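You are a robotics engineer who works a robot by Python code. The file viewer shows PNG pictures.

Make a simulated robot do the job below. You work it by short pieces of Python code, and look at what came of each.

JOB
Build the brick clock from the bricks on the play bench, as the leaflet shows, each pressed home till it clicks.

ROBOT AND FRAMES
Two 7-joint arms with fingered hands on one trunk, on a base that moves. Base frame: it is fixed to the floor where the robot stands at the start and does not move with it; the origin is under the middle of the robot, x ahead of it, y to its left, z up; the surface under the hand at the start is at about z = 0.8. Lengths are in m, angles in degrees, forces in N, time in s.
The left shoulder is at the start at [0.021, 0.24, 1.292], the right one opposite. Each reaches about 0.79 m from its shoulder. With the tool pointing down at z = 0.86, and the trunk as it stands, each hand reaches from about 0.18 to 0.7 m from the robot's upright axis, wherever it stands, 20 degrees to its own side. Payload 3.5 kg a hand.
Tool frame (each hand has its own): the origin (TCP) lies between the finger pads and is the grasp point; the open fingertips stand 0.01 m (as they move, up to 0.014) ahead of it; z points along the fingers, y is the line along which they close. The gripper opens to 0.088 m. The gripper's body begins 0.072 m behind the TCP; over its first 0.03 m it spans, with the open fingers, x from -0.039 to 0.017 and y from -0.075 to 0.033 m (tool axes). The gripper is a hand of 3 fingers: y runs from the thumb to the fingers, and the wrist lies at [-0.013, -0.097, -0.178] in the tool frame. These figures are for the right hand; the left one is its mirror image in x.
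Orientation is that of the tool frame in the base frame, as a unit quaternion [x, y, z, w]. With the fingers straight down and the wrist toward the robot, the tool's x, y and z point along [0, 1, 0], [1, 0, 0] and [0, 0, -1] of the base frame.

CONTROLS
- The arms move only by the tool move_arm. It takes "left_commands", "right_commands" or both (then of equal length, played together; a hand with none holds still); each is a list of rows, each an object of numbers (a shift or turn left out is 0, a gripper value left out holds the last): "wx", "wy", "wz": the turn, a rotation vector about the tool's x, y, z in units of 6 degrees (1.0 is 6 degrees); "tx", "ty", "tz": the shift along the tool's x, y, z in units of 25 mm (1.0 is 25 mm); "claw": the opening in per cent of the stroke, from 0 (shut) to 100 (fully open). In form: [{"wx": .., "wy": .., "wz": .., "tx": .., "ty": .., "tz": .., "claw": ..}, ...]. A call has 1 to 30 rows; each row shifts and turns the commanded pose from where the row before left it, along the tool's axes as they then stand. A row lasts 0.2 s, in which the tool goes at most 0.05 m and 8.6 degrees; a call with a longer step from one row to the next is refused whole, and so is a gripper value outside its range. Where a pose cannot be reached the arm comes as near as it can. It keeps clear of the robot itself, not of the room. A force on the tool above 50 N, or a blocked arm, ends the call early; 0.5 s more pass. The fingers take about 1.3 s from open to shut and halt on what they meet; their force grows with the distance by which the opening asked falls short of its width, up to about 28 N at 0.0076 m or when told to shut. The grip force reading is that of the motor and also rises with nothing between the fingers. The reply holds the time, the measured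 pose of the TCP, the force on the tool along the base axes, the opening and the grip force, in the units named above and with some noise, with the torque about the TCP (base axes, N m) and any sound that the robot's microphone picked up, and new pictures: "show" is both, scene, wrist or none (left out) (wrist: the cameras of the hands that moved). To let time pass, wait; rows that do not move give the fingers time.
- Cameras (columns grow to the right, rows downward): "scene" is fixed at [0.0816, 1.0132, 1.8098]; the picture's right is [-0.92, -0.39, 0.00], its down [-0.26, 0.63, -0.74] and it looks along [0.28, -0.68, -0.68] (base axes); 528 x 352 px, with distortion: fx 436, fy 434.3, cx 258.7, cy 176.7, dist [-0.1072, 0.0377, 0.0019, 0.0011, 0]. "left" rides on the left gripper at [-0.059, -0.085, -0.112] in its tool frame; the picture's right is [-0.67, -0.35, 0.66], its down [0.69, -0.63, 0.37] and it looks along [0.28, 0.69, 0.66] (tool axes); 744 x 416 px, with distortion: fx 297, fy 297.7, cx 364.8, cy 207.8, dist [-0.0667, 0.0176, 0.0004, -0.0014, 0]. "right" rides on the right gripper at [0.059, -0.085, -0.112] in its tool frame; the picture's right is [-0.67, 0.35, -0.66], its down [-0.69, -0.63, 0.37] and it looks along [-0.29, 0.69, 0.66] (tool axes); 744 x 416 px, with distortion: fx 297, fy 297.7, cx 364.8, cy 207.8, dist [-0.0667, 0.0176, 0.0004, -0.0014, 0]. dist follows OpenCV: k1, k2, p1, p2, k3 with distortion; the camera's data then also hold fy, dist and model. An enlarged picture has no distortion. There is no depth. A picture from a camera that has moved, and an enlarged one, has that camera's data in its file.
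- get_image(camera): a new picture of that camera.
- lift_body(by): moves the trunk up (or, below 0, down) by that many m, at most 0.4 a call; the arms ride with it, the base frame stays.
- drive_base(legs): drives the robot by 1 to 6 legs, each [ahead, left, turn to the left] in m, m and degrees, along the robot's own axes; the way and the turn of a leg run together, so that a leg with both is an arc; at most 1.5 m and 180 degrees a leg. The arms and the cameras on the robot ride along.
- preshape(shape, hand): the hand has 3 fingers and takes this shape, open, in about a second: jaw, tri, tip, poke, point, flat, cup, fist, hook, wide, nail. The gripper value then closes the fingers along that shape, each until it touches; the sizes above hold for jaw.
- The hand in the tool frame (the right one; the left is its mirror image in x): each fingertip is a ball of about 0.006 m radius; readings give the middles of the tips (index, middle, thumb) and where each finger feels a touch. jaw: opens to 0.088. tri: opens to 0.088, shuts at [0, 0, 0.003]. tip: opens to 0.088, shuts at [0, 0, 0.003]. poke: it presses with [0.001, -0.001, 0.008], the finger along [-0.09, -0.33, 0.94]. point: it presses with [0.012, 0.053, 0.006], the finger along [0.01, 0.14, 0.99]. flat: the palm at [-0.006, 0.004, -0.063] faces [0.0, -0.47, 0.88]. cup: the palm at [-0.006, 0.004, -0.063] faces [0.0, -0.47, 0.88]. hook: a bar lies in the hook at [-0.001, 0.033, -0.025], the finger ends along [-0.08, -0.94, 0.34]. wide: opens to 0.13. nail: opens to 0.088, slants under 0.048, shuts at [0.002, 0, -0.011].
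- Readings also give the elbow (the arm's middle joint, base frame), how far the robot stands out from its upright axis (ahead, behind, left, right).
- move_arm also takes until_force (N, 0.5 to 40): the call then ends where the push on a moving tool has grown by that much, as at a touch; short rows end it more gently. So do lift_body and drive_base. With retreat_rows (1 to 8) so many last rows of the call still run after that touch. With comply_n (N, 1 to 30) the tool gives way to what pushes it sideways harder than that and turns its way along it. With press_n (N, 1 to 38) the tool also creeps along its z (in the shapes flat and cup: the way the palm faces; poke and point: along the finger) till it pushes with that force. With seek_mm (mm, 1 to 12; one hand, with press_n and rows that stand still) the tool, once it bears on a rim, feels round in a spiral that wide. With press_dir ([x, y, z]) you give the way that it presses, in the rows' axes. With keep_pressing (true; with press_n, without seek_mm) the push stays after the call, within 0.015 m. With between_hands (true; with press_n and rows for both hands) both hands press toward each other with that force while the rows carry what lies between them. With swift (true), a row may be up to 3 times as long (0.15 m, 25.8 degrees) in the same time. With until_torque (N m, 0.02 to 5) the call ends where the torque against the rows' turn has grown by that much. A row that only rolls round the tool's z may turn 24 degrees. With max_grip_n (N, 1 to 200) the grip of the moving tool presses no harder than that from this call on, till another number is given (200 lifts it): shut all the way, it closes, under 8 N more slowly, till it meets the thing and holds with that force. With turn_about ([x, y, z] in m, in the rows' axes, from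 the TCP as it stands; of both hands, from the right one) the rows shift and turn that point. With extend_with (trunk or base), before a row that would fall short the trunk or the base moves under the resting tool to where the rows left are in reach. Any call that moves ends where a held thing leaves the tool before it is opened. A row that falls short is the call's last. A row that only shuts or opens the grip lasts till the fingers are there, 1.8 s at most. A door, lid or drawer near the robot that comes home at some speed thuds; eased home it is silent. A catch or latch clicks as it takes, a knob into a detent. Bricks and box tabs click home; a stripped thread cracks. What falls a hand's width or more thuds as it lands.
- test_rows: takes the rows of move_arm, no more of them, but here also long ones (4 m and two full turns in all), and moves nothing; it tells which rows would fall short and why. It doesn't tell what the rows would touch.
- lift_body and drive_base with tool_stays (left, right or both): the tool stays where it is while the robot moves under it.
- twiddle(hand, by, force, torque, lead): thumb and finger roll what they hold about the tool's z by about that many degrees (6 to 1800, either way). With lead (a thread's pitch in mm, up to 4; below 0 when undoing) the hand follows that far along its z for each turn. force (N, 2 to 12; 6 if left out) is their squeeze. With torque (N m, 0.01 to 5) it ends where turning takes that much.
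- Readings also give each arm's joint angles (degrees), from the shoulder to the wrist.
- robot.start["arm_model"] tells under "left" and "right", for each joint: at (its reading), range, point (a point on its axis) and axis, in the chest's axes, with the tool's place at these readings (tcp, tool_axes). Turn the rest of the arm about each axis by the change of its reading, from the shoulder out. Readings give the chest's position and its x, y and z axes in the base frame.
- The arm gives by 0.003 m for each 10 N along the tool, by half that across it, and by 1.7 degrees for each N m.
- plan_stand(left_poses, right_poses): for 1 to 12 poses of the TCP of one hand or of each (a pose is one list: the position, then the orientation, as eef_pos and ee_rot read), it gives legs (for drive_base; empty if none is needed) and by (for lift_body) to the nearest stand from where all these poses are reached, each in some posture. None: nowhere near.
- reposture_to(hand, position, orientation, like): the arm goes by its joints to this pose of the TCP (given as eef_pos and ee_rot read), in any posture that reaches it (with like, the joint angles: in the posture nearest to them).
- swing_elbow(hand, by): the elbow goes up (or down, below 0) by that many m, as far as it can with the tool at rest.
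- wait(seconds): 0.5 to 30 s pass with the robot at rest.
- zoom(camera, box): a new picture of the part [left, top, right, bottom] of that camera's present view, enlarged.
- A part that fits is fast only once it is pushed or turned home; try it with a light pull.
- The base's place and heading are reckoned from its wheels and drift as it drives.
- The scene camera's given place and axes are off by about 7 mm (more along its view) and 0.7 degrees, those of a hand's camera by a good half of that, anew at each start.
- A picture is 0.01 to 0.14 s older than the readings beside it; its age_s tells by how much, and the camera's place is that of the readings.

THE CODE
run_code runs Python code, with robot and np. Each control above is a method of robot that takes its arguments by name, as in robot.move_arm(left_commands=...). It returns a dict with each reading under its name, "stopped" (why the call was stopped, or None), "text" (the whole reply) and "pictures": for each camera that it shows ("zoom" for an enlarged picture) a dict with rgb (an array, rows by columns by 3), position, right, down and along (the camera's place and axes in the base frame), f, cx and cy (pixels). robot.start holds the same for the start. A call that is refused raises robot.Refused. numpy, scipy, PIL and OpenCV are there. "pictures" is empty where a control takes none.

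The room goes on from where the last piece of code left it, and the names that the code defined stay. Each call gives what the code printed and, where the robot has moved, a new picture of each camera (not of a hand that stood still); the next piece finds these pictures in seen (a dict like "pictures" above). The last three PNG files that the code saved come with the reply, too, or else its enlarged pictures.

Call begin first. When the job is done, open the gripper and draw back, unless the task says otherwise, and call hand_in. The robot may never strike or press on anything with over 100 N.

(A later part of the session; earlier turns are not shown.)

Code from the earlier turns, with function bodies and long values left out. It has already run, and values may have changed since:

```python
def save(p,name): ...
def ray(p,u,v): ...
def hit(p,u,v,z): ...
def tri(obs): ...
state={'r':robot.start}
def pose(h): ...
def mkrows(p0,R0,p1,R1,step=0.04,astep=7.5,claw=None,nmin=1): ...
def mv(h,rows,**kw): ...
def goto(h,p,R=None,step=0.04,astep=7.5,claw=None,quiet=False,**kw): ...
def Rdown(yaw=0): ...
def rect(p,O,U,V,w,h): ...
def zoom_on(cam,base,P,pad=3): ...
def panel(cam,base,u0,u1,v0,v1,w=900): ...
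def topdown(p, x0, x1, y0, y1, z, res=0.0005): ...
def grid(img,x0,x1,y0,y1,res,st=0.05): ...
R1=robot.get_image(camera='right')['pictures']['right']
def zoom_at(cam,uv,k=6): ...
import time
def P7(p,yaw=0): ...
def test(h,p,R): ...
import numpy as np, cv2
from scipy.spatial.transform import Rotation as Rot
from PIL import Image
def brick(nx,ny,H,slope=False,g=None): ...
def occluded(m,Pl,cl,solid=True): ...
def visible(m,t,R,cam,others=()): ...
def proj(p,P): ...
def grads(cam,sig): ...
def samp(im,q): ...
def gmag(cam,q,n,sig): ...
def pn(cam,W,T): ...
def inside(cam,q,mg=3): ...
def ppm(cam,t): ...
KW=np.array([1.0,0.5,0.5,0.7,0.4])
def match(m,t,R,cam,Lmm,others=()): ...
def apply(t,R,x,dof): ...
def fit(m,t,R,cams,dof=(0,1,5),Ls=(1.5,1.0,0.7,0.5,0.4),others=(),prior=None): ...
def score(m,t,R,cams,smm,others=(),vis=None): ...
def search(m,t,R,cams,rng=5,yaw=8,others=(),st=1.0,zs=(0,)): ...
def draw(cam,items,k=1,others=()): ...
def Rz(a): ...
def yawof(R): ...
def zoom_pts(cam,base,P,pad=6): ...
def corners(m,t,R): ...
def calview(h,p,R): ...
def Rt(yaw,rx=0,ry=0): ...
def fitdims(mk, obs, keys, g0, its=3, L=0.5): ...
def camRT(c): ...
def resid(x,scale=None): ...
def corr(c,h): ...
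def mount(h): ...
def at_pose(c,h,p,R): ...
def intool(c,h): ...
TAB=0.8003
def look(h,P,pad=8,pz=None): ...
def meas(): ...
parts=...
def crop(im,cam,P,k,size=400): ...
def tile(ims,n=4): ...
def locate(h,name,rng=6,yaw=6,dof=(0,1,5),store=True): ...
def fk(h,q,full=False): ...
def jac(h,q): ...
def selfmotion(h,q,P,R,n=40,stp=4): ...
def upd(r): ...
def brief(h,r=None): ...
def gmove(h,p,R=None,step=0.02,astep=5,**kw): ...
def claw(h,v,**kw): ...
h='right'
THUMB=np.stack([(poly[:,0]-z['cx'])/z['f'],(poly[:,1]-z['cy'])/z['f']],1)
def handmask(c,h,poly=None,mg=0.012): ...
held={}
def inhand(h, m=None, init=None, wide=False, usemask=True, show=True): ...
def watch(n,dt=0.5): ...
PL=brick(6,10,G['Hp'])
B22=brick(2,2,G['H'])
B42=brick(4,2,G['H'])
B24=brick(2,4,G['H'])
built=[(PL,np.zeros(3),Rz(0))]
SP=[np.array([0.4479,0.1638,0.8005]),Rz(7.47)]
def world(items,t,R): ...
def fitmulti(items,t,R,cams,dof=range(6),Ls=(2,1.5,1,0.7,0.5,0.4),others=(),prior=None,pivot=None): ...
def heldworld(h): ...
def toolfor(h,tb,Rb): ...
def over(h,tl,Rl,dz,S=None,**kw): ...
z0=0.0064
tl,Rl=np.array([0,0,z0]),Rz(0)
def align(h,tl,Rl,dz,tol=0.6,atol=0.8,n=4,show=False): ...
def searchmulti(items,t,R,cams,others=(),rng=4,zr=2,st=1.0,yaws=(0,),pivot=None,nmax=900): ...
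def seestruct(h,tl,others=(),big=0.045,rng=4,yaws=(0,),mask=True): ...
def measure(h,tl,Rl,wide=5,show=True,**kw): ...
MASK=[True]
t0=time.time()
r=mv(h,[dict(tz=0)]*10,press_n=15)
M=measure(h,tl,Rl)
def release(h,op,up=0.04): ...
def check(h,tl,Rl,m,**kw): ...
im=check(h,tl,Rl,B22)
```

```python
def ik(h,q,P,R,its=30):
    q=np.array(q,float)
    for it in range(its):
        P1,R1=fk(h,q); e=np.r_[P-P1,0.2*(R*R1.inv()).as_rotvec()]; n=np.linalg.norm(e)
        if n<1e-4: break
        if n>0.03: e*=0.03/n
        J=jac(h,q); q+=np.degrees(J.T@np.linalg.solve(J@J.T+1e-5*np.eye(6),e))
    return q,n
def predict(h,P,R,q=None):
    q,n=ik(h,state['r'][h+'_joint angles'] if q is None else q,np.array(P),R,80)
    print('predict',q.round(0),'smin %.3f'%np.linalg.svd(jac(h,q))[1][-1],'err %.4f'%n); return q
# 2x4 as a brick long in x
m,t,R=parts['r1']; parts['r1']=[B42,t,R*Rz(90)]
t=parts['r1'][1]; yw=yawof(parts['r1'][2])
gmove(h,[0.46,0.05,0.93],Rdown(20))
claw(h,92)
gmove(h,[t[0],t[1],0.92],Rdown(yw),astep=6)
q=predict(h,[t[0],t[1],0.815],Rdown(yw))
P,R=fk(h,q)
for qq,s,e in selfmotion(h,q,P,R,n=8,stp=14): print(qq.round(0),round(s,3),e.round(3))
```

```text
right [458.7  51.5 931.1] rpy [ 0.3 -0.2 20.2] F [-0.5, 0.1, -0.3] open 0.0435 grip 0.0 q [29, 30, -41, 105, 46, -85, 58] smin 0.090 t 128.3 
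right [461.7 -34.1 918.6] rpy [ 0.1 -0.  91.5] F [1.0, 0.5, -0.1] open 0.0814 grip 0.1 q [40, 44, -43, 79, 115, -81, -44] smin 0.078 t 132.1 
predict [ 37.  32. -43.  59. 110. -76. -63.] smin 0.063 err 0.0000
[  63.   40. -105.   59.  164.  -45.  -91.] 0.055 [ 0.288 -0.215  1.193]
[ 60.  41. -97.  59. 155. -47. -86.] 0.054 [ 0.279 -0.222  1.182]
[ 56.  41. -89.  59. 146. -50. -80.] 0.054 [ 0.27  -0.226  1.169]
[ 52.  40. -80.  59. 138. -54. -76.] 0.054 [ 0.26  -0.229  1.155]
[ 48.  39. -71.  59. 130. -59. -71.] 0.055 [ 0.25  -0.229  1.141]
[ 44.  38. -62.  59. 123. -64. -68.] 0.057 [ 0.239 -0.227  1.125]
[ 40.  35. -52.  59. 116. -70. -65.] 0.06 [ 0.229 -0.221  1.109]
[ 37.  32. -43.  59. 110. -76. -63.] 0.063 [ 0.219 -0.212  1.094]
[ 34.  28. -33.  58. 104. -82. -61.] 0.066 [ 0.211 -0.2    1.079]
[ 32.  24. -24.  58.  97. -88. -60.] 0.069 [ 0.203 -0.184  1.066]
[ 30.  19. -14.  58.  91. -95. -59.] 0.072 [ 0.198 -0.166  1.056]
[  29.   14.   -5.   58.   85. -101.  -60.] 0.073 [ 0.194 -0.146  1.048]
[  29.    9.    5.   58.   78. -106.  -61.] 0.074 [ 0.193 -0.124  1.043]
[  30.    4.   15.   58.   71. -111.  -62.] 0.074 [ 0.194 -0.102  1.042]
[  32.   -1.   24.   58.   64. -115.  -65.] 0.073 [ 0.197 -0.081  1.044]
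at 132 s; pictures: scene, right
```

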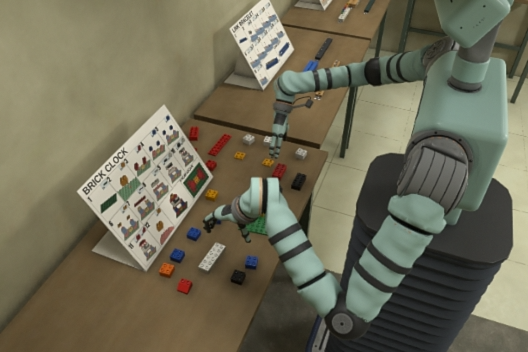

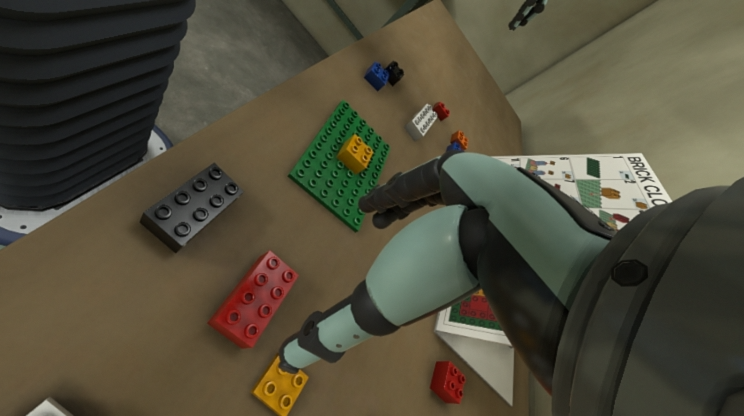

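```python
def locate(h,name,rng=6,yaw=6,dof=(0,1,5),store=True,mask=False):
    m,t,R=parts[name]; c=look(h,corners(m,t,R),10)
    if mask: handmask(c,h,mg=0.03)
    t1,R1=search(m,t,R,[c],rng=rng,yaw=yaw,zs=(0,))
    t1,R1,info=fit(m,t1,R1,[c],dof=(0,1,5),Ls=(1.5,1,0.7))
    t1,R1,info=fit(m,t1,R1,[c],dof=dof,Ls=(1,0.7,0.5,0.4))
    print(name,(t1*1e3).round(1),R1.as_euler('xyz',degrees=True).round(2),info)
    if store and info['score']>1.8: parts[name]=[m,np.array([t1[0],t1[1],t[2]]),R1]
    im=crop(draw(c,[(m,t1,R1)],2),c,corners(m,t1,R1),2); cv2.putText(im,name,(4,16),0,0.6,(255,255,0),1)
    if info['score']<=1.8: Image.fromarray(im).save('err.png'); raise RuntimeError('poor fit '+name)
    return im,c,t1,R1
def safe(h):
    q=state['r'][h+'_joint angles']
    if abs(q[5])<38 or np.linalg.svd(jac(h,q))[1][-1]<0.04: raise RuntimeError('posture %s'%q)
def pick(h,name,op,gz=0.0150,off=(0,0),grip=18,hover=0.085,lift=0.06,close=True):
    m,t,R=parts[name]; o=np.array([off[0],off[1],0.])
    tp=t+R.apply(o)
    gmove(h,tp+[0,0,hover],Rdown(yawof(R)),step=0.012); safe(h)
    claw(h,op)
    im,c,t,R=locate(h,name,rng=4,yaw=4,dof=(0,1,2,5)); tp=t+R.apply(o)
    q,n=ik(h,state['r'][h+'_joint angles'],tp+[0,0,gz],Rdown(yawof(R)),80)
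    if abs(q[5])<35 or q[3]<22: print(q); raise RuntimeError('posture ahead')
    gmove(h,tp+[0,0,0.048],Rdown(yawof(R)),step=0.006,quiet=True); safe(h)
    im,c,t,R=locate(h,name,rng=2,yaw=2,dof=(0,1,2,5)); tp=t+R.apply(o)
    r=gmove(h,tp+[0,0,gz],Rdown(yawof(R)),step=0.005,until_force=6)
    if r['stopped']: raise RuntimeError('touched')
    if not close: return im
    claw(h,0,max_grip_n=grip); upd(robot.wait(seconds=1)); brief(h); print(state['r'][h+'_fingertips'])
    held[h]=[m,np.array([-0.002-o[0],-o[1],-gz]),Rz(0)]
    p,Rr=pose(h); gmove(h,p+[0,0,0.02],Rr,step=0.007,quiet=True); gmove(h,p+[0,0,lift],Rr,step=0.014)
    return im
upd(robot.swing_elbow(hand=h,by=-0.05)); brief(h)
im=pick(h,'r1',92)
z=zoom_at(h,(365,270),2.5); save(z,'a.png')
```

```text
right [461.7 -34.3 918.8] rpy [ 0.1 -0.  91.5] F [0.1, -0.4, 0.0] open 0.0814 grip 0.1 q [33, 33, -24, 79, 106, -99, -39] smin 0.088 t 133.1 
right [459.6 -35.8 885.6] rpy [ 0.1 -0.  91.5] F [-0.4, -0.1, -0.5] open 0.0814 grip 0.1 q [31, 30, -24, 74, 103, -96, -45] smin 0.084 t 134.1 
r1 [460.4 -35.6 800.5] [ 0.    0.   91.63] {'n': 547, 'med': 0.053, 'score': 2.78}
r1 [461.2 -35.8 799.4] [ 0.   0.  91.6] {'n': 497, 'med': 0.046, 'score': 2.38}
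right [460.2 -36.  815. ] rpy [-0.3 -0.2 91.8] F [0.1, -0.2, 0.0] open 0.0814 grip 0.1 q [31, 24, -24, 59, 98, -88, -60] smin 0.070 t 138.1 
right [460.2 -36.2 815. ] rpy [-0.3 -0.1 91.8] F [-0.6, -0.5, -0.6] open 0.0555 grip 18.2 q [31, 24, -24, 59, 98, -88, -60] smin 0.070 t 140.4 
[[0.006, 0.0356, 0.0032], [-0.0097, 0.0374, 0.0025], [-0.0001, -0.034, 0.001]]
right [459.9 -35.7 875.5] rpy [-0.3 -0.1 91.8] F [-0.9, 0.9, 0.0] open 0.0558 grip 18.4 q [31, 29, -23, 72, 102, -96, -47] smin 0.083 t 142.3
at 142 s; pictures: scene, right, a.png
```

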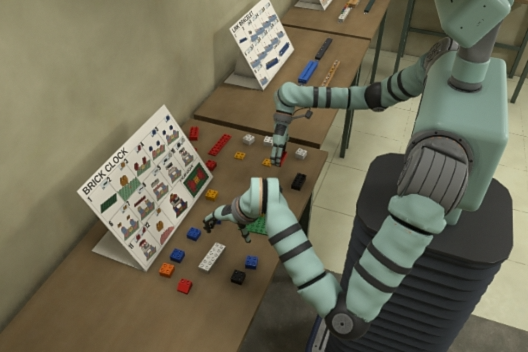

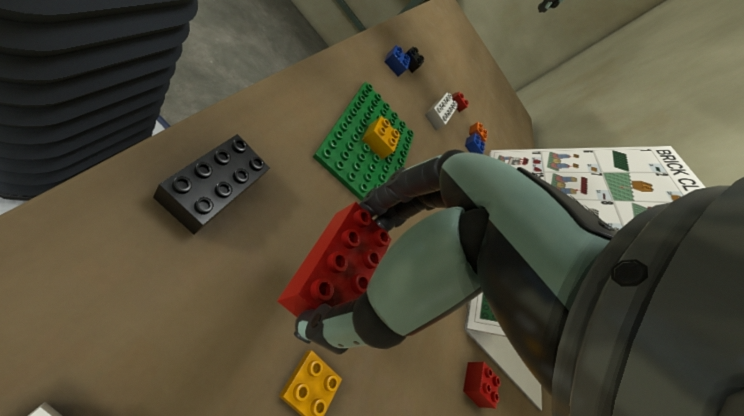

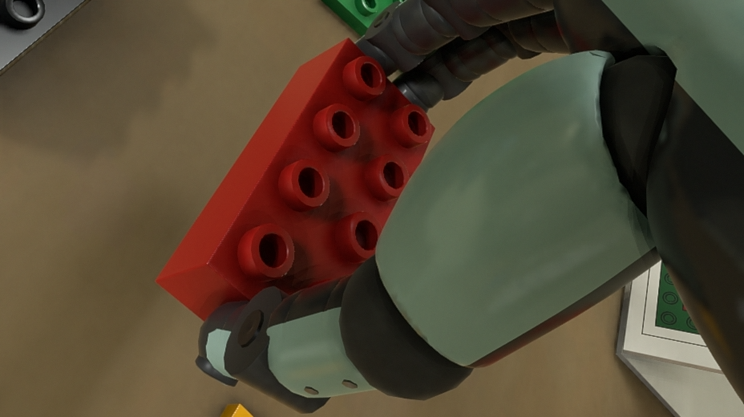

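```python
def npoly(z,pts): 
    p=np.array(pts,float); return np.stack([(p[:,0]-z['cx'])/z['f'],(p[:,1]-z['cy'])/z['f']],1)
TH32=THUMB.copy()
TH64=npoly(z,[(195,362),(200,325),(222,302),(250,300),(268,286),(295,292),(350,275),(375,255),(385,215),(430,145),(480,100),(540,62),(600,50),(560,0),(800,-100),(1200,200),(1200,700),(600,700),(470,375),(420,400),(310,412),(230,385)])
TH32=np.concatenate([TH32[:12],npoly(z,[(800,-100),(1200,200),(1200,700),(600,700),(470,375),(420,400),(310,375),(250,335)])])
THUMB=TH64
im=inhand(h,wide=8)
def place(h,tl,Rl,press=15,rows=10,hov=0.04,tol=0.6):
    over(h,tl,Rl,hov,step=0.015); safe(h)
    over(h,tl,Rl,0.012,step=0.007,quiet=True); safe(h)
    M=align(h,tl,Rl,0.0075,tol=tol)
    if np.linalg.norm(M['e'][:2])>0.0012: raise RuntimeError('not aligned')
    SP[0]=np.array([M['t'][0],M['t'][1],SP[0][2]]);SP[1]=Rz(yawof(M['R']))
    r=mv(h,[dict(tz=0.04)]*9,until_force=3); brief(h) if not r['stopped'] else None
    M=measure(h,tl,Rl,show=False)
    if np.linalg.norm(M['e'][:2])>0.0013 or M['e'][2]>0.0052: Image.fromarray(M['im2']).save('err.png'); raise RuntimeError('not on studs')
    r=mv(h,[dict(tz=0)]*rows,press_n=press); brief(h)
    M=measure(h,tl,Rl); M['click']='click' in r['text']
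    return M
tl,Rl=np.array([0,-0.048,z0]),Rz(0)
gmove(h,[0.46,0.05,0.90],Rdown(8),astep=6); inhand(h,wide=6)
M=place(h,tl,Rl,press=20)
Image.fromarray(M['im2']).save('a.png')
```

```text
in hand [  0.77  -0.14 -15.04] [-0.21  0.07 -0.41] {'n': 384, 'med': 0.039, 'score': 2.84}
right [460.2  49.8 900.9] rpy [-0.3  0.2  7.9] F [-0.4, 0.1, 0.1] open 0.0558 grip 17.7 q [18, 11, -26, 101, 28, -90, 53] smin 0.097 t 145.5 
in hand [  0.76  -0.04 -15.14] [-0.38  0.04 -0.28] {'n': 399, 'med': 0.036, 'score': 3.13}
right [458.1 117.5 863.6] rpy [0.6 0.  8.4] F [0.7, 0.7, -0.1] open 0.0558 grip 18.0 q [25, 11, -42, 90, 24, -83, 67] smin 0.103 t 147.2 
  OFFSET [ 0.15 -0.9  10.91] [0.48 0.38 0.03]
  OFFSET [-0.87  0.18  7.68] [ 0.94 -0.18 -0.23]
  OFFSET [-0.25  0.12  6.94] [0.37 0.02 0.21]
   >> stopped in row 6 (right hand): the force on the tool changed by as much as was asked; the commanded pose now lies on the row's line, as far along as the tool got
  OFFSET [-0.    0.01  3.51] [-0.2   0.03  0.08]
right [454.2 118.5 821.3] rpy [-0.9 -0.7  8.9] F [0.4, 0.1, 20.2] open 0.0551 grip 18.2 q [25, 10, -45, 82, 18, -73, 66] smin 0.100 t 153.2 
in hand [  0.24  -1.5  -11.97] [-5.01  0.1  -0.64] {'n': 376, 'med': 0.036, 'score': 3.18}
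struct [447.8 164.6 801.1] [-0.16 -0.09  8.14] {'n': 3302, 'med': 0.079}
  OFFSET [ 0.17 -0.22  1.68] [-5.79 -0.48  0.14]
at 153 s; pictures: scene, right, a.png
```

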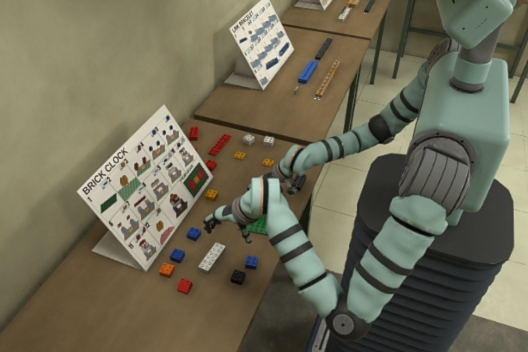

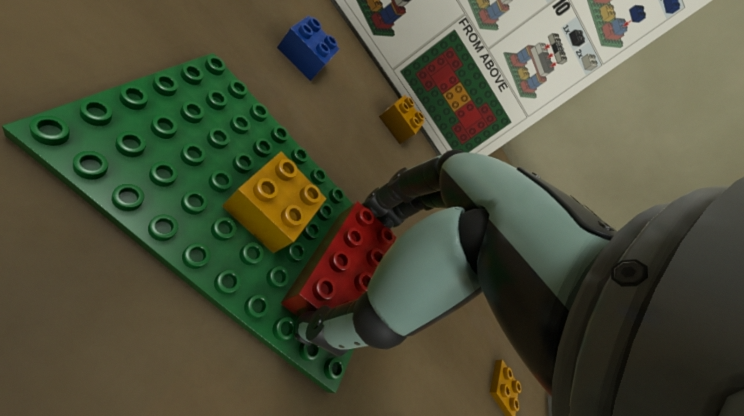

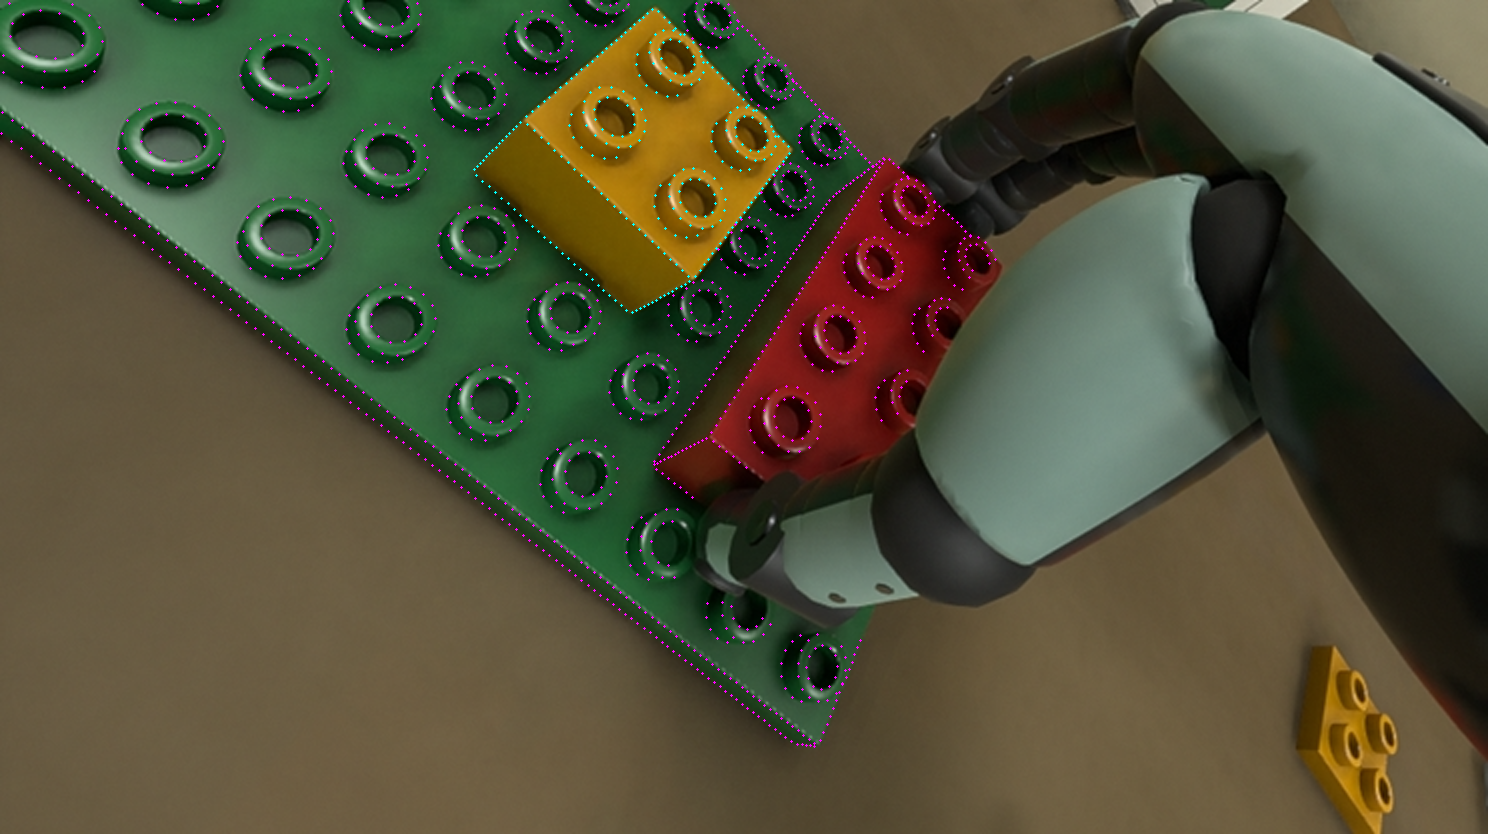

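```python
print(state['r'].get('right_touch'))
release(h,88,0.06)
im=check(h,tl,Rl,B42); Image.fromarray(im).save('a.png')
r=claw(h,0,max_grip_n=18); brief(h); print(r['right_fingertips'])
```

```text
[[0.004, 0.0334, 0.0027], [-0.008, 0.0325, 0.0041], [0.0002, -0.0318, 0.0041]]
eased [-0.09, 1.0, 19.66] [0.0, 1.1, 9.0]
right [456.2 118.1 821.6] rpy [-1.1 -0.3  8.9] F [-0.8, -0.2, 0.9] open 0.076 grip 0.2 q [24, 10, -45, 82, 18, -74, 66] smin 0.101 t 156.9 
right [456.7 116.9 881.9] rpy [-1.1 -0.3  8.9] F [-0.8, 0.0, 0.0] open 0.0759 grip 0.0 q [26, 12, -43, 93, 26, -88, 69] smin 0.102 t 159.6 
struct [449.4 164.  799.9] [-0.12  0.09  8.19] {'n': 3802, 'med': 0.096}  SEAT [ 0.98 -0.61 -1.2 ] [-1.46 -0.62  0.13] {'n': 379, 'med': 0.078, 'score': 2.07}
right [457.2 116.7 881.6] rpy [-1.1 -0.3  8.9] F [-0.5, 0.4, -0.1] open 0.0002 grip 18.4 q [26, 12, -43, 93, 26, -88, 69] smin 0.102 t 162.9 
[[0.0051, 0.0023, 0.0028], [-0.0096, 0.0041, 0.0025], [-0.0015, -0.0037, 0.0022]]
at 163 s; pictures: scene, right, a.png
```

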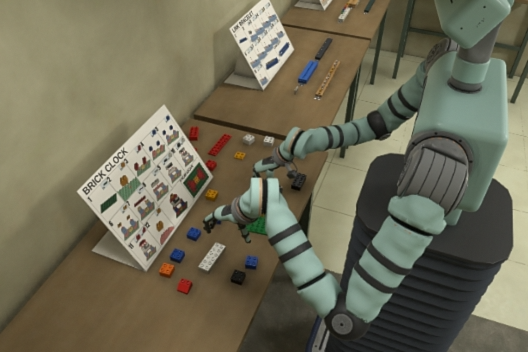

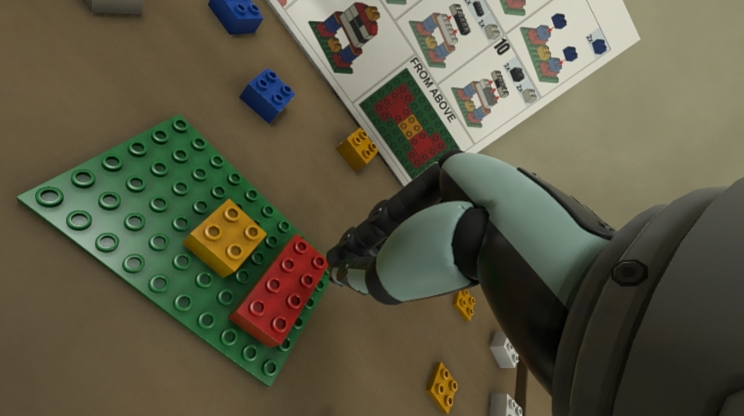

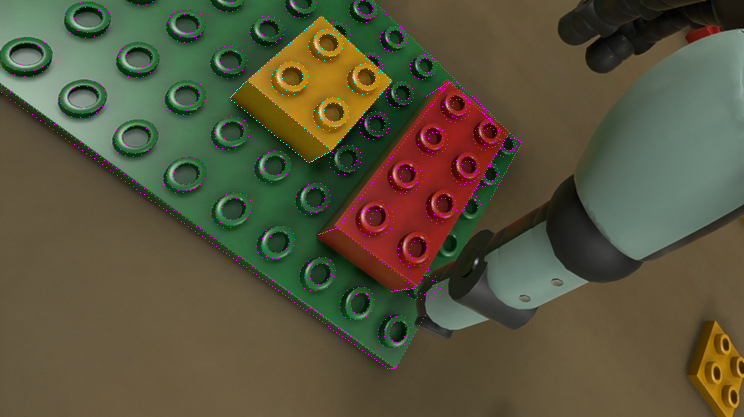

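```python
def seat(h,tl,Rl,m,t,R,others=None,mask=True):
    tw,Rw=R.apply(tl)+t,R*Rl; cz=look(h,corners(m,tw,Rw),12)
    if mask: handmask(cz,h,mg=0.03)
    best=None; oth=world(built[1:],t,R) if others is None else others
    for dz,rx in((0,0),(0.0017,0),(0.0034,0),(0.0017,5),(0.0017,-5)):
        t1,R1,i2=fit(m,tw+[0,0,dz],R*Rot.from_euler('x',rx/max(1,m['ny']/2),degrees=True)*Rl,[cz],dof=range(6),Ls=(1.5,1,0.6,0.4),others=oth)
        if best is None or i2['score']>best[2]['score']: best=(t1,R1,i2)
    t1,R1,i2=best; e=(R.inv().apply(t1-t)-tl)*1e3; a=(R.inv()*R1*Rl.inv()).as_euler('xyz',degrees=True)
    print('SEAT',e.round(2),a.round(2),i2); return t1,R1,e,a
def check(h,tl,Rl,m,mask=True,**kw):
    t,R,info,c,c2=seestruct(h,tl,[(m,SP[1].apply(tl)+SP[0],SP[1]*Rl)],mask=mask,**kw)
    print('struct',(t*1e3).round(1),R.as_euler('xyz',degrees=True).round(2),info)
    t1,R1,e,a=seat(h,tl,Rl,m,t,R,mask=mask)
    SP[0]=np.array([t[0],t[1],SP[0][2]]);SP[1]=Rz(yawof(R))
    return draw(c,world(built,t,R)+[(m,t1,R1)],2)
THUMB=TH32
im=check(h,tl,Rl,B42)
def toppress(h,pl,F,rows=12,yaw=None):
    # pl: point on the studs' tops, in the plate's frame
    Rt_=Rdown(yawof(SP[1]) if yaw is None else yaw); sg=1 if h=='right' else -1
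    P=SP[1].apply(pl)+SP[0]-Rt_.apply([-0.002*sg,0,0.009])
    gmove(h,P+[0,0,0.025],Rt_,step=0.012,quiet=True); gmove(h,P+[0,0,0.005],Rt_,step=0.006,quiet=True); safe(h)
    r=mv(h,[dict(tz=0.06)]*10,until_force=3); brief(h)
    r=mv(h,[dict(tz=0)]*rows,press_n=F); brief(h); print(r[h+'_fingertips'],r.get(h+'_touch'))
    return 'click' in r['text']
toppress(h,tl+[0,0,0.0192+0.0045+0.003],25)
```

```text
struct [449.3 164.1 800.1] [-0.11  0.07  8.19] {'n': 3791, 'med': 0.09}
SEAT [-0.01 -0.07  1.91] [-5.65 -0.37  0.12] {'n': 524, 'med': 0.039, 'score': 3.15}
   >> stopped in row 7 (right hand): the force on the tool changed by as much as was asked; the commanded pose now lies on the row's line, as far along as the tool got
right [457.  119.5 840.4] rpy [-0.3  0.   8.5] F [-0.8, 0.2, 1.3] open 0.0002 grip 18.1 q [26, 12, -45, 86, 22, -79, 69] smin 0.103 t 167.1 stopped in row 7 (right hand): the force on the tool changed by as much as was asked; the commanded pose now lies on the row's line, as far along as the tool got
   >> heard: click
right [455.9 118.4 834.5] rpy [-0.4 -0.6  8.6] F [1.5, -3.3, 23.9] open 0.0002 grip 5.4 q [26, 12, -46, 84, 20, -77, 69] smin 0.102 t 169.6 
[[0.0055, -0.0017, 0.0009], [-0.009, -0.0007, 0.0007], [-0.0016, -0.0015, 0.0027]] [None, [-0.0079, 0.0018, 0.0038], None]
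at 170 s; pictures: scene, right, 354_zoom.png, 355_zoom.png, 356_zoom.png
```

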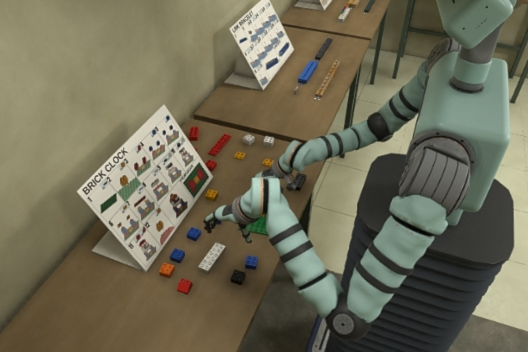

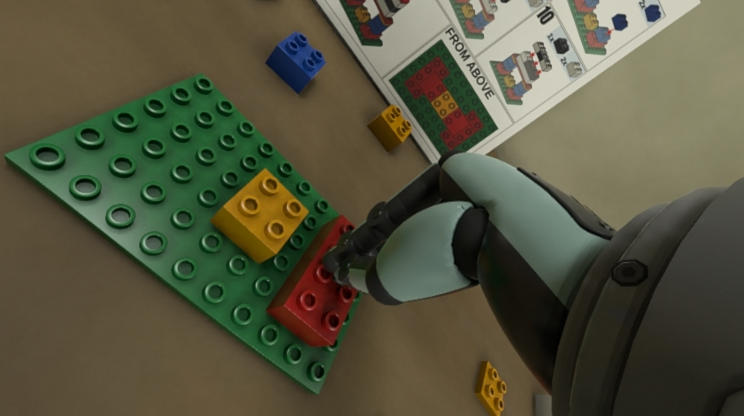

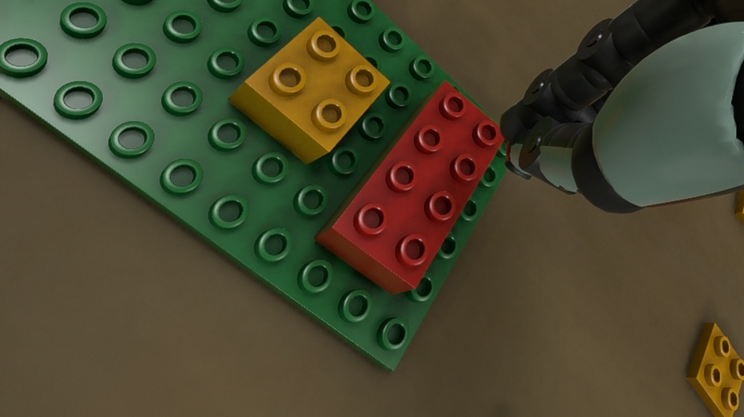

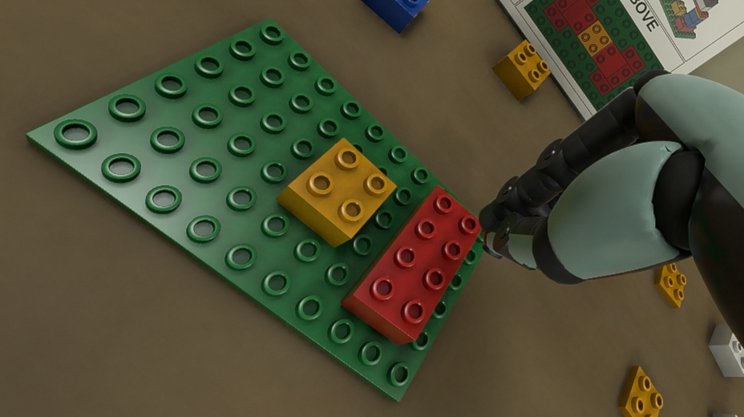

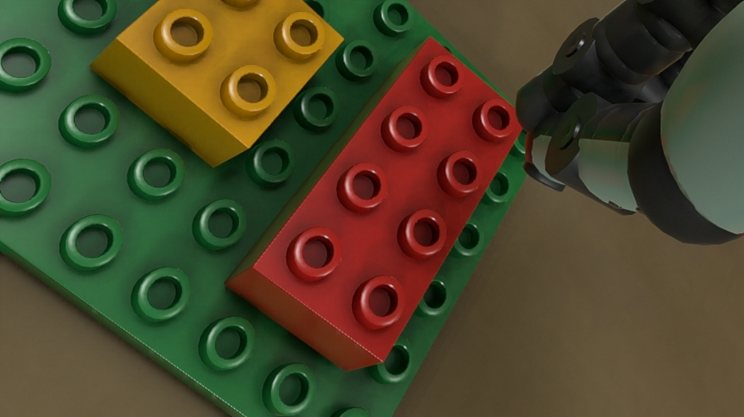

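```python
def up(h,dz,step=0.012):
    p,R=pose(h); gmove(h,p+[0,0,min(dz,0.015)],R,step=0.005,quiet=True); gmove(h,p+[0,0,dz],R,step=step)
up(h,0.055)
im=check(h,tl,Rl,B42); built.append((B42,tl,Rl)); Image.fromarray(im).save('a.png')
c=corr(R1,'right') if isinstance(R1,dict) else None
c=corr(robot.start['pictures']['right'],'right')
print('bench far edge',hit(c,328,150,TAB),hit(c,215,25,TAB))
for nm in ['r2','slR','r28','r22']:
    m,t,R=parts[nm]; print(nm,t,yawof(R))
    print(robot.plan_stand(right_poses=[P7(t+[0,0,0.012],yawof(R)),P7(t+[0,0,0.09],yawof(R))])['text'].replace('\n',' '))
    print(test(h,t+[0,0,0.012],Rdown(yawof(R))).split('\n')[0])
print(robot.plan_stand(right_poses=[P7(parts['r2'][1]+[0,0,0.012],113.5)])['text'])
SCn=robot.get_image(camera='scene')['pictures']['scene']
for zz in (0.9,0.95,1.0): print('column top front corners',hit(SCn,380,152,zz),hit(SCn,357,205,zz),hit(SCn,514,218,zz))
```

```text
right [456.1 118.  889.6] rpy [ 0.  -0.9  8.6] F [0.2, -0.5, -0.4] open 0.0002 grip 17.9 q [25, 11, -41, 95, 26, -89, 68] smin 0.101 t 172.5 
struct [449.3 165.4 800.4] [ 0.16 -0.03  8.48] {'n': 3857, 'med': 0.088}
SEAT [ 0.14 -0.01  0.25] [-0.1  -0.28  0.13] {'n': 531, 'med': 0.038, 'score': 3.25}
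bench far edge [ 0.9168 -0.2023  0.8003] [0.9246 0.1118 0.8003]
r2 [ 0.8376 -0.1121  0.8003] 23.54932204759045
legs: [[0.225, 0.0, 0.0]] by: -0.2
right hand would fall short: row 2, 3 (row 2: the arm is stretched; short by 0.075 m and 2.0 degrees; the last pose is in reach with the trunk moved by -0.35 m; with extend_with the robot looks for a place from which the rows are in reach)
slR [ 0.7984 -0.0234  0.8003] 10.279349316742113
legs: [[0.15, 0.0, 0.0]] by: -0.3
right hand would fall short: row 2 (row 2: the arm is stretched; short by 0.173 m and 1.0 degrees; the last pose is in reach with the trunk moved by -0.35 m; with extend_with the robot looks for a place from which the rows are in reach)
r28 [ 0.72   -0.0966  0.8003] -1.6948453584757932
legs: [[0.075, 0.0, 0.0]] by: -0.2
right hand would fall short: row 2 (row 2: the arm is stretched; short by 0.098 m and 3.0 degrees; the last pose is in reach with the trunk moved by -0.2 m; with extend_with the robot looks for a place from which the rows are in reach)
r22 [0.6932 0.0271 0.8003] -1.1816483150674055
legs: [[0.075, 0.0, 0.0]] by: -0.2
right hand would fall short: row 2 (row 2: the arm is stretched; short by 0.07 m and 3.0 degrees; the last pose is in reach with the trunk moved by -0.2 m; with extend_with the robot looks for a place from which the rows are in reach)
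legs: [[0.225, -0.075, 0.0], [0.0, 0.0, 15.0]]
by: -0.2
column top front corners [ 0.1387 -0.1646  0.9   ] [0.1536 0.1044 0.9   ] [-0.283  -0.0196  0.9   ]
column top front corners [ 0.1356 -0.0998  0.95  ] [0.1497 0.1544 0.95  ] [-0.263   0.0371  0.95  ]
column top front corners [ 0.1324 -0.0351  1.    ] [0.1457 0.2043 1.    ] [-0.243   0.0939  1.    ]
at 174 s; pictures: scene, right, a.png
```

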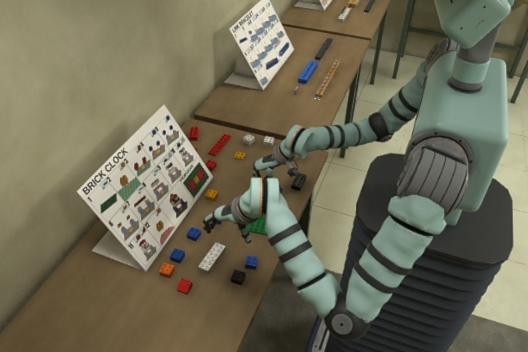

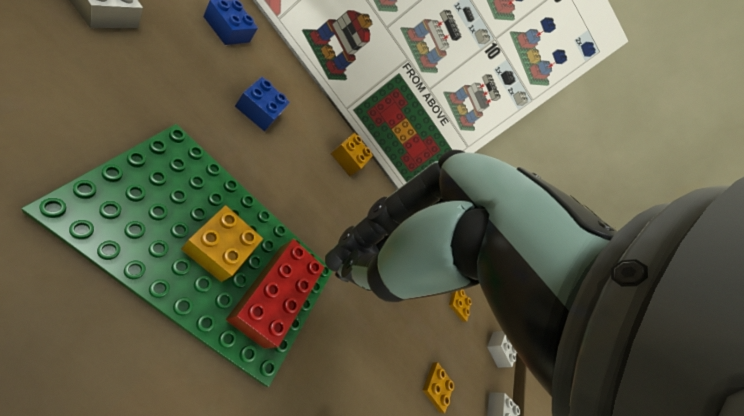

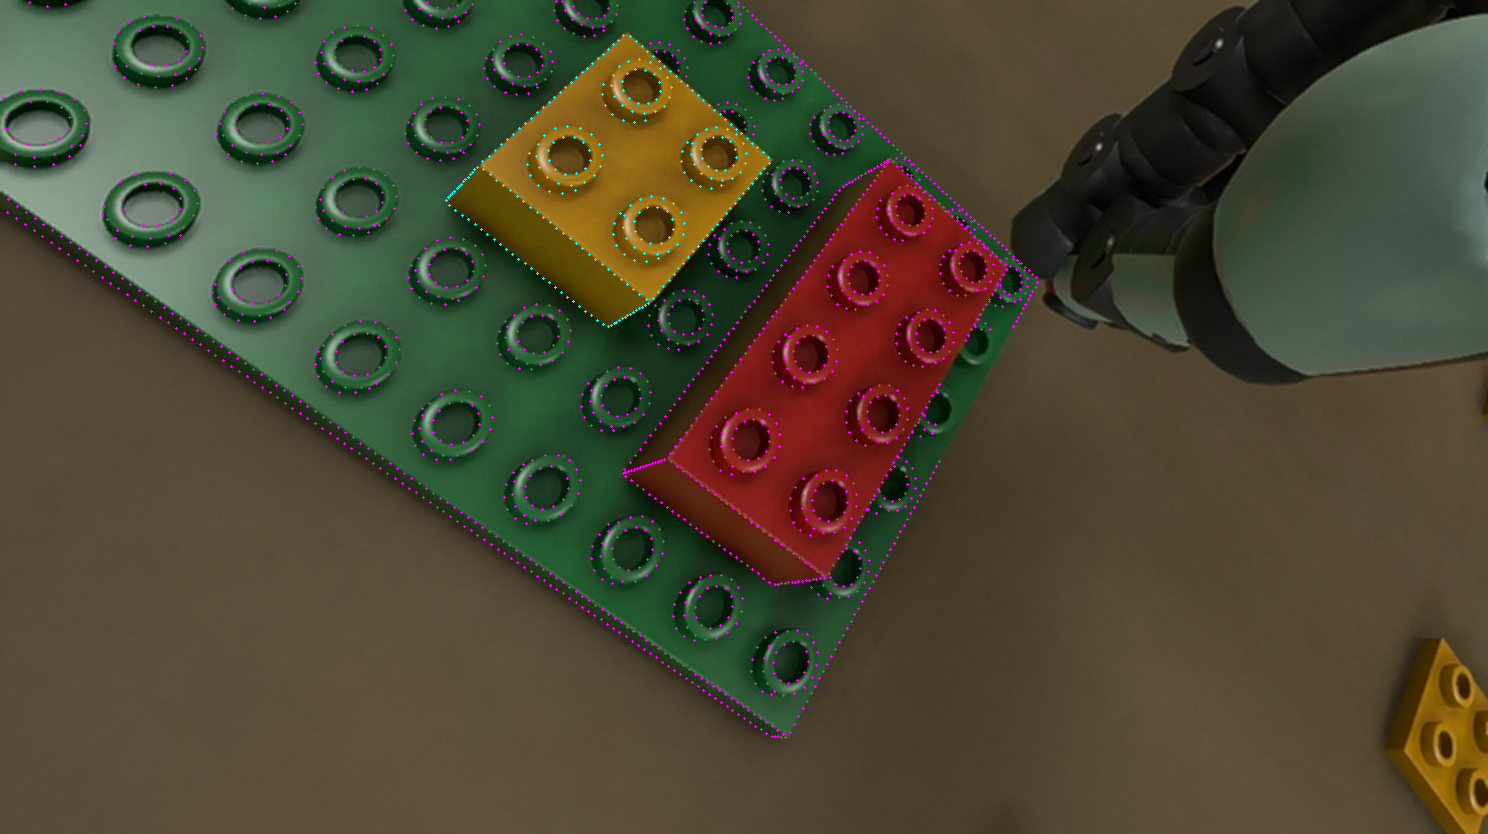

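```python
claw('right',55)
gmove('right',[0.50,-0.10,1.0],Rdown(5),step=0.035); gmove('right',[0.55,-0.12,1.12],Rdown(5),step=0.035)
gmove('left',[0.45,0.66,1.15],Rdown(15),step=0.035)
def body():
    r=state['r']; print('chest',r['chest position'],'pitch %.1f'%np.degrees(np.arcsin(-r['chest axes'][0][2])),'travel',r['trunk travel left (down, up)'],'elbows',r['left_elbow'],r['right_elbow'],'base',r['robot x, y, heading'],'out',r['stands out'])
body()
for i in range(2):
    upd(robot.lift_body(by=-0.08)); body(); brief('left');brief('right')
```

```text
right [ 500.1 -101.1  999.4] rpy [ 0.3 -0.   5.1] F [0.1, -0.6, 0.3] open 0.0473 grip 0.0 q [25, 37, -16, 107, 59, -97, 55] smin 0.088 t 177.1 
right [ 549.5 -119.  1121.1] rpy [-0.2 -0.1  4.6] F [0.0, -0.4, 0.0] open 0.0473 grip 0.0 q [43, 41, -13, 99, 76, -112, 60] smin 0.090 t 178.5 
left [ 449.1  660.7 1149.6] rpy [-0.3 -0.  14.9] F [-0.3, -1.0, 0.2] open 0.0878 grip 0.1 q [19, 58, 20, 101, 86, -115, 53] smin 0.089 t 180.8 
chest [-0.0211, 0.1499, 1.2919] pitch 1.4 travel [-0.366, 0.089] elbows [0.1186, 0.6405, 1.1535] [0.2394, -0.2557, 1.1483] base [-0.0011, 0.1497, -0.1] out [0.609, 0.23, 0.572, 0.48]
chest [-0.0042, 0.1487, 1.2101] pitch 4.6 travel [-0.286, 0.169] elbows [0.0698, 0.6919, 1.2097] [0.2404, -0.3113, 1.1364] base [-0.001, 0.1497, -0.1] out [0.608, 0.23, 0.598, 0.537]
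left [ 450.5  660.5 1072.1] rpy [ 0.3  0.  14.9] F [-0.2, 0.6, 0.0] open 0.0878 grip 0.1 q [5, 89, 9, 103, 94, -79, 54] smin 0.057 t 182.4 
right [ 548.8 -119.  1043.4] rpy [-0.4 -0.2  4.6] F [0.4, -0.7, 0.1] open 0.0473 grip 0.1 q [51, 60, -30, 104, 82, -96, 67] smin 0.089 t 182.4 
chest [0.0198, 0.148, 1.1298] pitch 9.5 travel [-0.206, 0.249] elbows [0.0639, 0.6895, 1.1475] [0.2451, -0.3363, 1.0919] base [-0.001, 0.1497, -0.1] out [0.607, 0.23, 0.601, 0.556]
left [449.9 661.8 991.1] rpy [ 0.3  0.  15. ] F [0.3, 0.4, -0.4] open 0.0878 grip 0.1 q [-13, 92, 28, 107, 96, -74, 54] smin 0.072 t 183.9 
right [ 548.8 -119.1  962.8] rpy [-0.4 -0.1  4.8] F [-1.2, 0.7, -1.0] open 0.0473 grip 0.1 q [58, 71, -38, 112, 85, -88, 72] smin 0.083 t 183.9
at 184 s; pictures: scene, right, left
```

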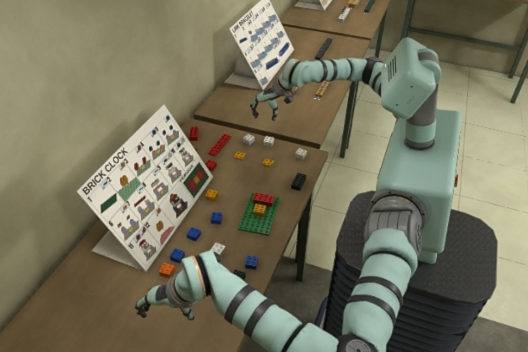

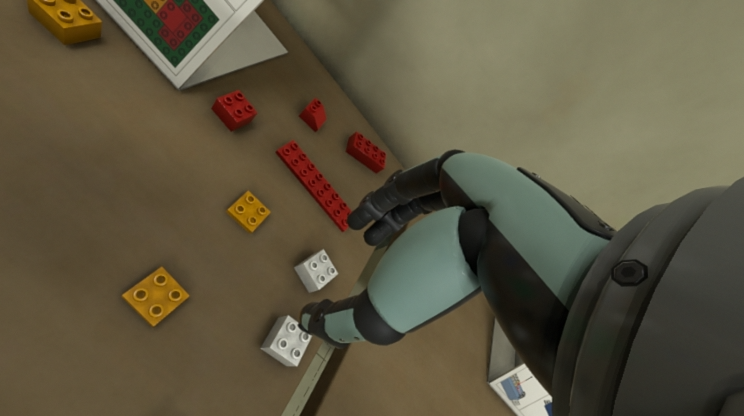

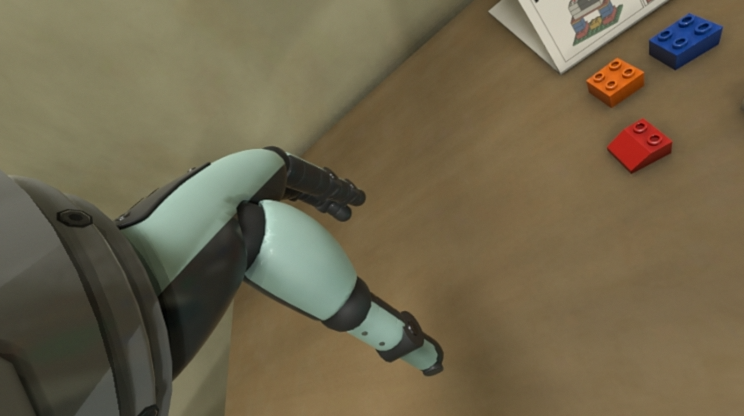

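```python
gmove('right',[0.56,-0.12,1.04],Rdown(5),step=0.03); gmove('left',[0.46,0.68,1.06],Rdown(15),step=0.03)
r=upd(robot.drive_base(legs=[[0.12,0,0]])); print(r['stopped']); body()
upd(robot.lift_body(by=-0.08)); body(); brief('left');brief('right')
h='right'; m,t,R=parts['r2']
q=predict(h,t+[0,0,0.085],Rdown(yawof(R))); q=predict(h,t+[0,0,0.015],Rdown(yawof(R)),q)
P,Rr=fk(h,q)
for qq,s,e in selfmotion(h,q,P,Rr,n=10,stp=14): print(qq.round(0),round(s,3),e.round(3))
```

```text
right [ 560.8 -119.6 1038.7] rpy [0.  0.3 5.2] F [0.3, 0.4, -0.6] open 0.0473 grip 0.0 q [69, 72, -38, 106, 98, -96, 71] smin 0.085 t 184.9 
left [ 458.9  680.2 1059.5] rpy [-0.2  0.1 14.9] F [-0.1, 0.5, 0.0] open 0.0878 grip 0.1 q [-10, 98, 33, 98, 108, -81, 49] smin 0.066 t 185.8 
None
chest [0.1419, 0.1488, 1.1287] pitch 9.5 travel [-0.207, 0.248] elbows [0.2006, 0.6885, 1.1724] [0.3839, -0.3323, 1.1312] base [0.1206, 0.1456, 0.3] out [0.619, 0.262, 0.6, 0.549]
chest [0.1786, 0.1494, 1.0389] pitch 16.5 travel [-0.127, 0.328] elbows [0.2165, 0.6882, 1.0483] [0.3898, -0.3452, 1.0708] base [0.1204, 0.1456, 0.3] out [0.618, 0.262, 0.604, 0.561]
left [579.2 677.2 982.1] rpy [-0.5 -0.1 15. ] F [-0.2, -0.6, -0.4] open 0.0878 grip 0.0 q [-12, 89, 52, 104, 110, -95, 53] smin 0.093 t 189.2 
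right [ 681.8 -121.7  960.8] rpy [-0.2 -0.2  5.1] F [0.2, -1.2, 0.9] open 0.0473 grip 0.0 q [79, 84, -42, 115, 102, -92, 75] smin 0.075 t 189.2 
predict [ 81.  55. -42.  67.  96. -79.  23.] smin 0.071 err 0.0000
predict [ 75.  53. -43.  66.  90. -70.  19.] smin 0.067 err 0.0000
[ 116.   56. -128.   66.  146.  -27.   -7.] 0.048 [ 0.502 -0.216  1.121]
[ 113.   58. -121.   66.  137.  -30.   -1.] 0.045 [ 0.5   -0.226  1.111]
[ 109.   59. -113.   67.  128.  -33.    4.] 0.044 [ 0.497 -0.236  1.098]
[ 105.   60. -104.   67.  121.  -38.    9.] 0.045 [ 0.494 -0.244  1.084]
[100.  61. -94.  67. 115. -42.  12.] 0.047 [ 0.491 -0.252  1.068]
[ 95.  61. -84.  67. 109. -47.  15.] 0.05 [ 0.489 -0.257  1.05 ]
[ 89.  60. -74.  67. 104. -53.  17.] 0.054 [ 0.486 -0.26   1.031]
[ 84.  58. -63.  66.  99. -58.  18.] 0.059 [ 0.484 -0.26   1.011]
[ 79.  56. -53.  66.  95. -64.  19.] 0.063 [ 0.483 -0.257  0.99 ]
[ 75.  53. -43.  66.  90. -70.  19.] 0.067 [ 0.482 -0.251  0.969]
[ 71.  48. -32.  66.  85. -77.  19.] 0.072 [ 0.481 -0.241  0.948]
[ 69.  44. -22.  66.  80. -83.  18.] 0.076 [ 0.482 -0.227  0.928]
[ 67.  38. -13.  66.  75. -89.  17.] 0.08 [ 0.483 -0.21   0.91 ]
[ 66.  32.  -3.  65.  69. -94.  15.] 0.083 [ 0.485 -0.188  0.896]
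[ 66.  27.   6.  65.  63. -99.  12.] 0.085 [ 0.487 -0.165  0.886]
[  67.   21.   16.   66.   56. -103.    8.] 0.087 [ 0.491 -0.14   0.88 ]
[  69.   16.   25.   66.   49. -106.    4.] 0.088 [ 0.494 -0.115  0.88 ]
[  72.   11.   34.   66.   41. -107.   -1.] 0.089 [ 0.498 -0.091  0.884]
[  75.    7.   42.   66.   33. -108.   -7.] 0.089 [ 0.502 -0.069  0.892]
at 189 s; pictures: scene, right, left
```

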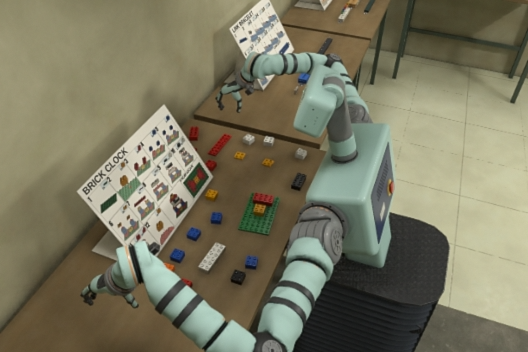

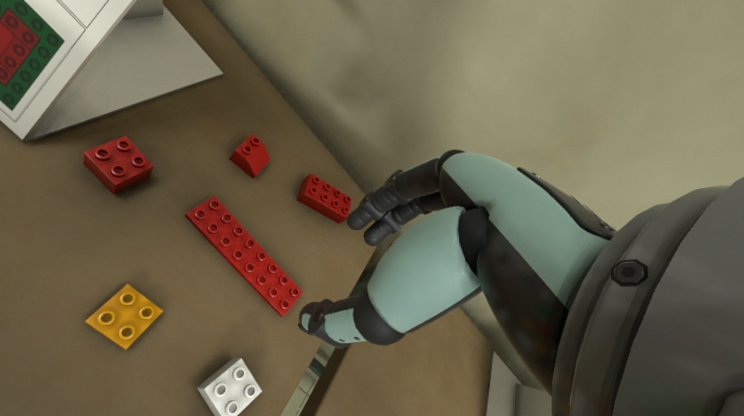

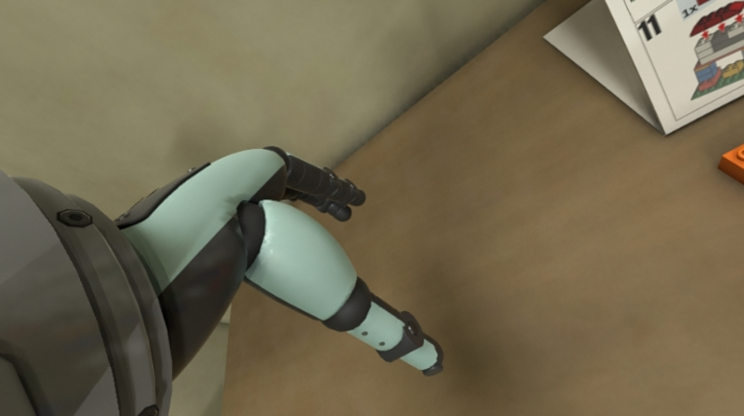

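```python
parts['r2'][0]=B24; m,t,R=parts['r2']
gmove(h,t+[-0.01,0,0.14],Rdown(yawof(R)),step=0.02); body()
im=locate(h,'r2',rng=8,yaw=4)[0]
if state['r']['right_elbow'][2]>1.04: upd(robot.swing_elbow(hand=h,by=1.02-state['r']['right_elbow'][2])); brief(h)
im2=pick(h,'r2',54,lift=0.10); body()
THUMB=TH32; im3=inhand(h,wide=6)
Image.fromarray(tile([im,im2,im3])).save('a.png')
```

```text
right [ 828.6 -110.   938.1] rpy [-0.   0.3 23.5] F [-0.3, -0.4, -0.4] open 0.0473 grip 0.1 q [86, 58, -41, 70, 101, -86, 29] smin 0.075 t 191.3 
chest [0.1801, 0.1491, 1.0389] pitch 16.6 travel [-0.127, 0.328] elbows [0.2165, 0.6882, 1.0483] [0.4851, -0.263, 1.0324] base [0.1204, 0.1456, 0.2] out [0.766, 0.262, 0.604, 0.481]
r2 [ 841.3 -113.6  800.3] [ 0.    0.   23.53] {'n': 557, 'med': 0.046, 'score': 3.11}
right [ 840.9 -114.3  885.4] rpy [ 0.4 -0.3 23.5] F [-0.8, 0.5, 0.0] open 0.0473 grip 0.1 q [81, 55, -41, 67, 96, -79, 23] smin 0.071 t 192.7 
r2 [ 840.2 -113.7  800.6] [ 0.    0.   23.62] {'n': 508, 'med': 0.029, 'score': 2.82}
r2 [ 841.  -113.6  799.7] [ 0.    0.   23.72] {'n': 483, 'med': 0.044, 'score': 2.5}
right [ 838.8 -114.2  815.5] rpy [-0.2  0.3 23.8] F [0.2, 0.0, -0.4] open 0.0476 grip 0.1 q [75, 53, -42, 66, 90, -72, 19] smin 0.068 t 196.8 
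right [ 838.7 -114.2  815.7] rpy [-0.1  0.4 23.8] F [-0.7, 0.1, 0.3] open 0.024 grip 19.0 q [75, 53, -42, 66, 90, -72, 19] smin 0.068 t 199.1 
[[0.0044, 0.0169, 0.0027], [-0.0092, 0.0175, 0.003], [0.0002, -0.0221, 0.0022]]
right [ 839.2 -115.2  915.6] rpy [-0.   0.3 23.9] F [-0.3, -0.5, -0.2] open 0.024 grip 17.8 q [84, 56, -40, 66, 98, -84, 25] smin 0.072 t 201.6 
chest [0.1798, 0.1491, 1.0389] pitch 16.6 travel [-0.127, 0.328] elbows [0.2165, 0.6882, 1.0483] [0.4893, -0.2524, 1.0158] base [0.1204, 0.1456, 0.3] out [0.77, 0.262, 0.604, 0.473]
in hand [ -2.62  -1.15 -14.52] [-1.23 -0.43  0.8 ] {'n': 331, 'med': 0.034, 'score': 3.06}
at 202 s; pictures: scene, right, a.png
```

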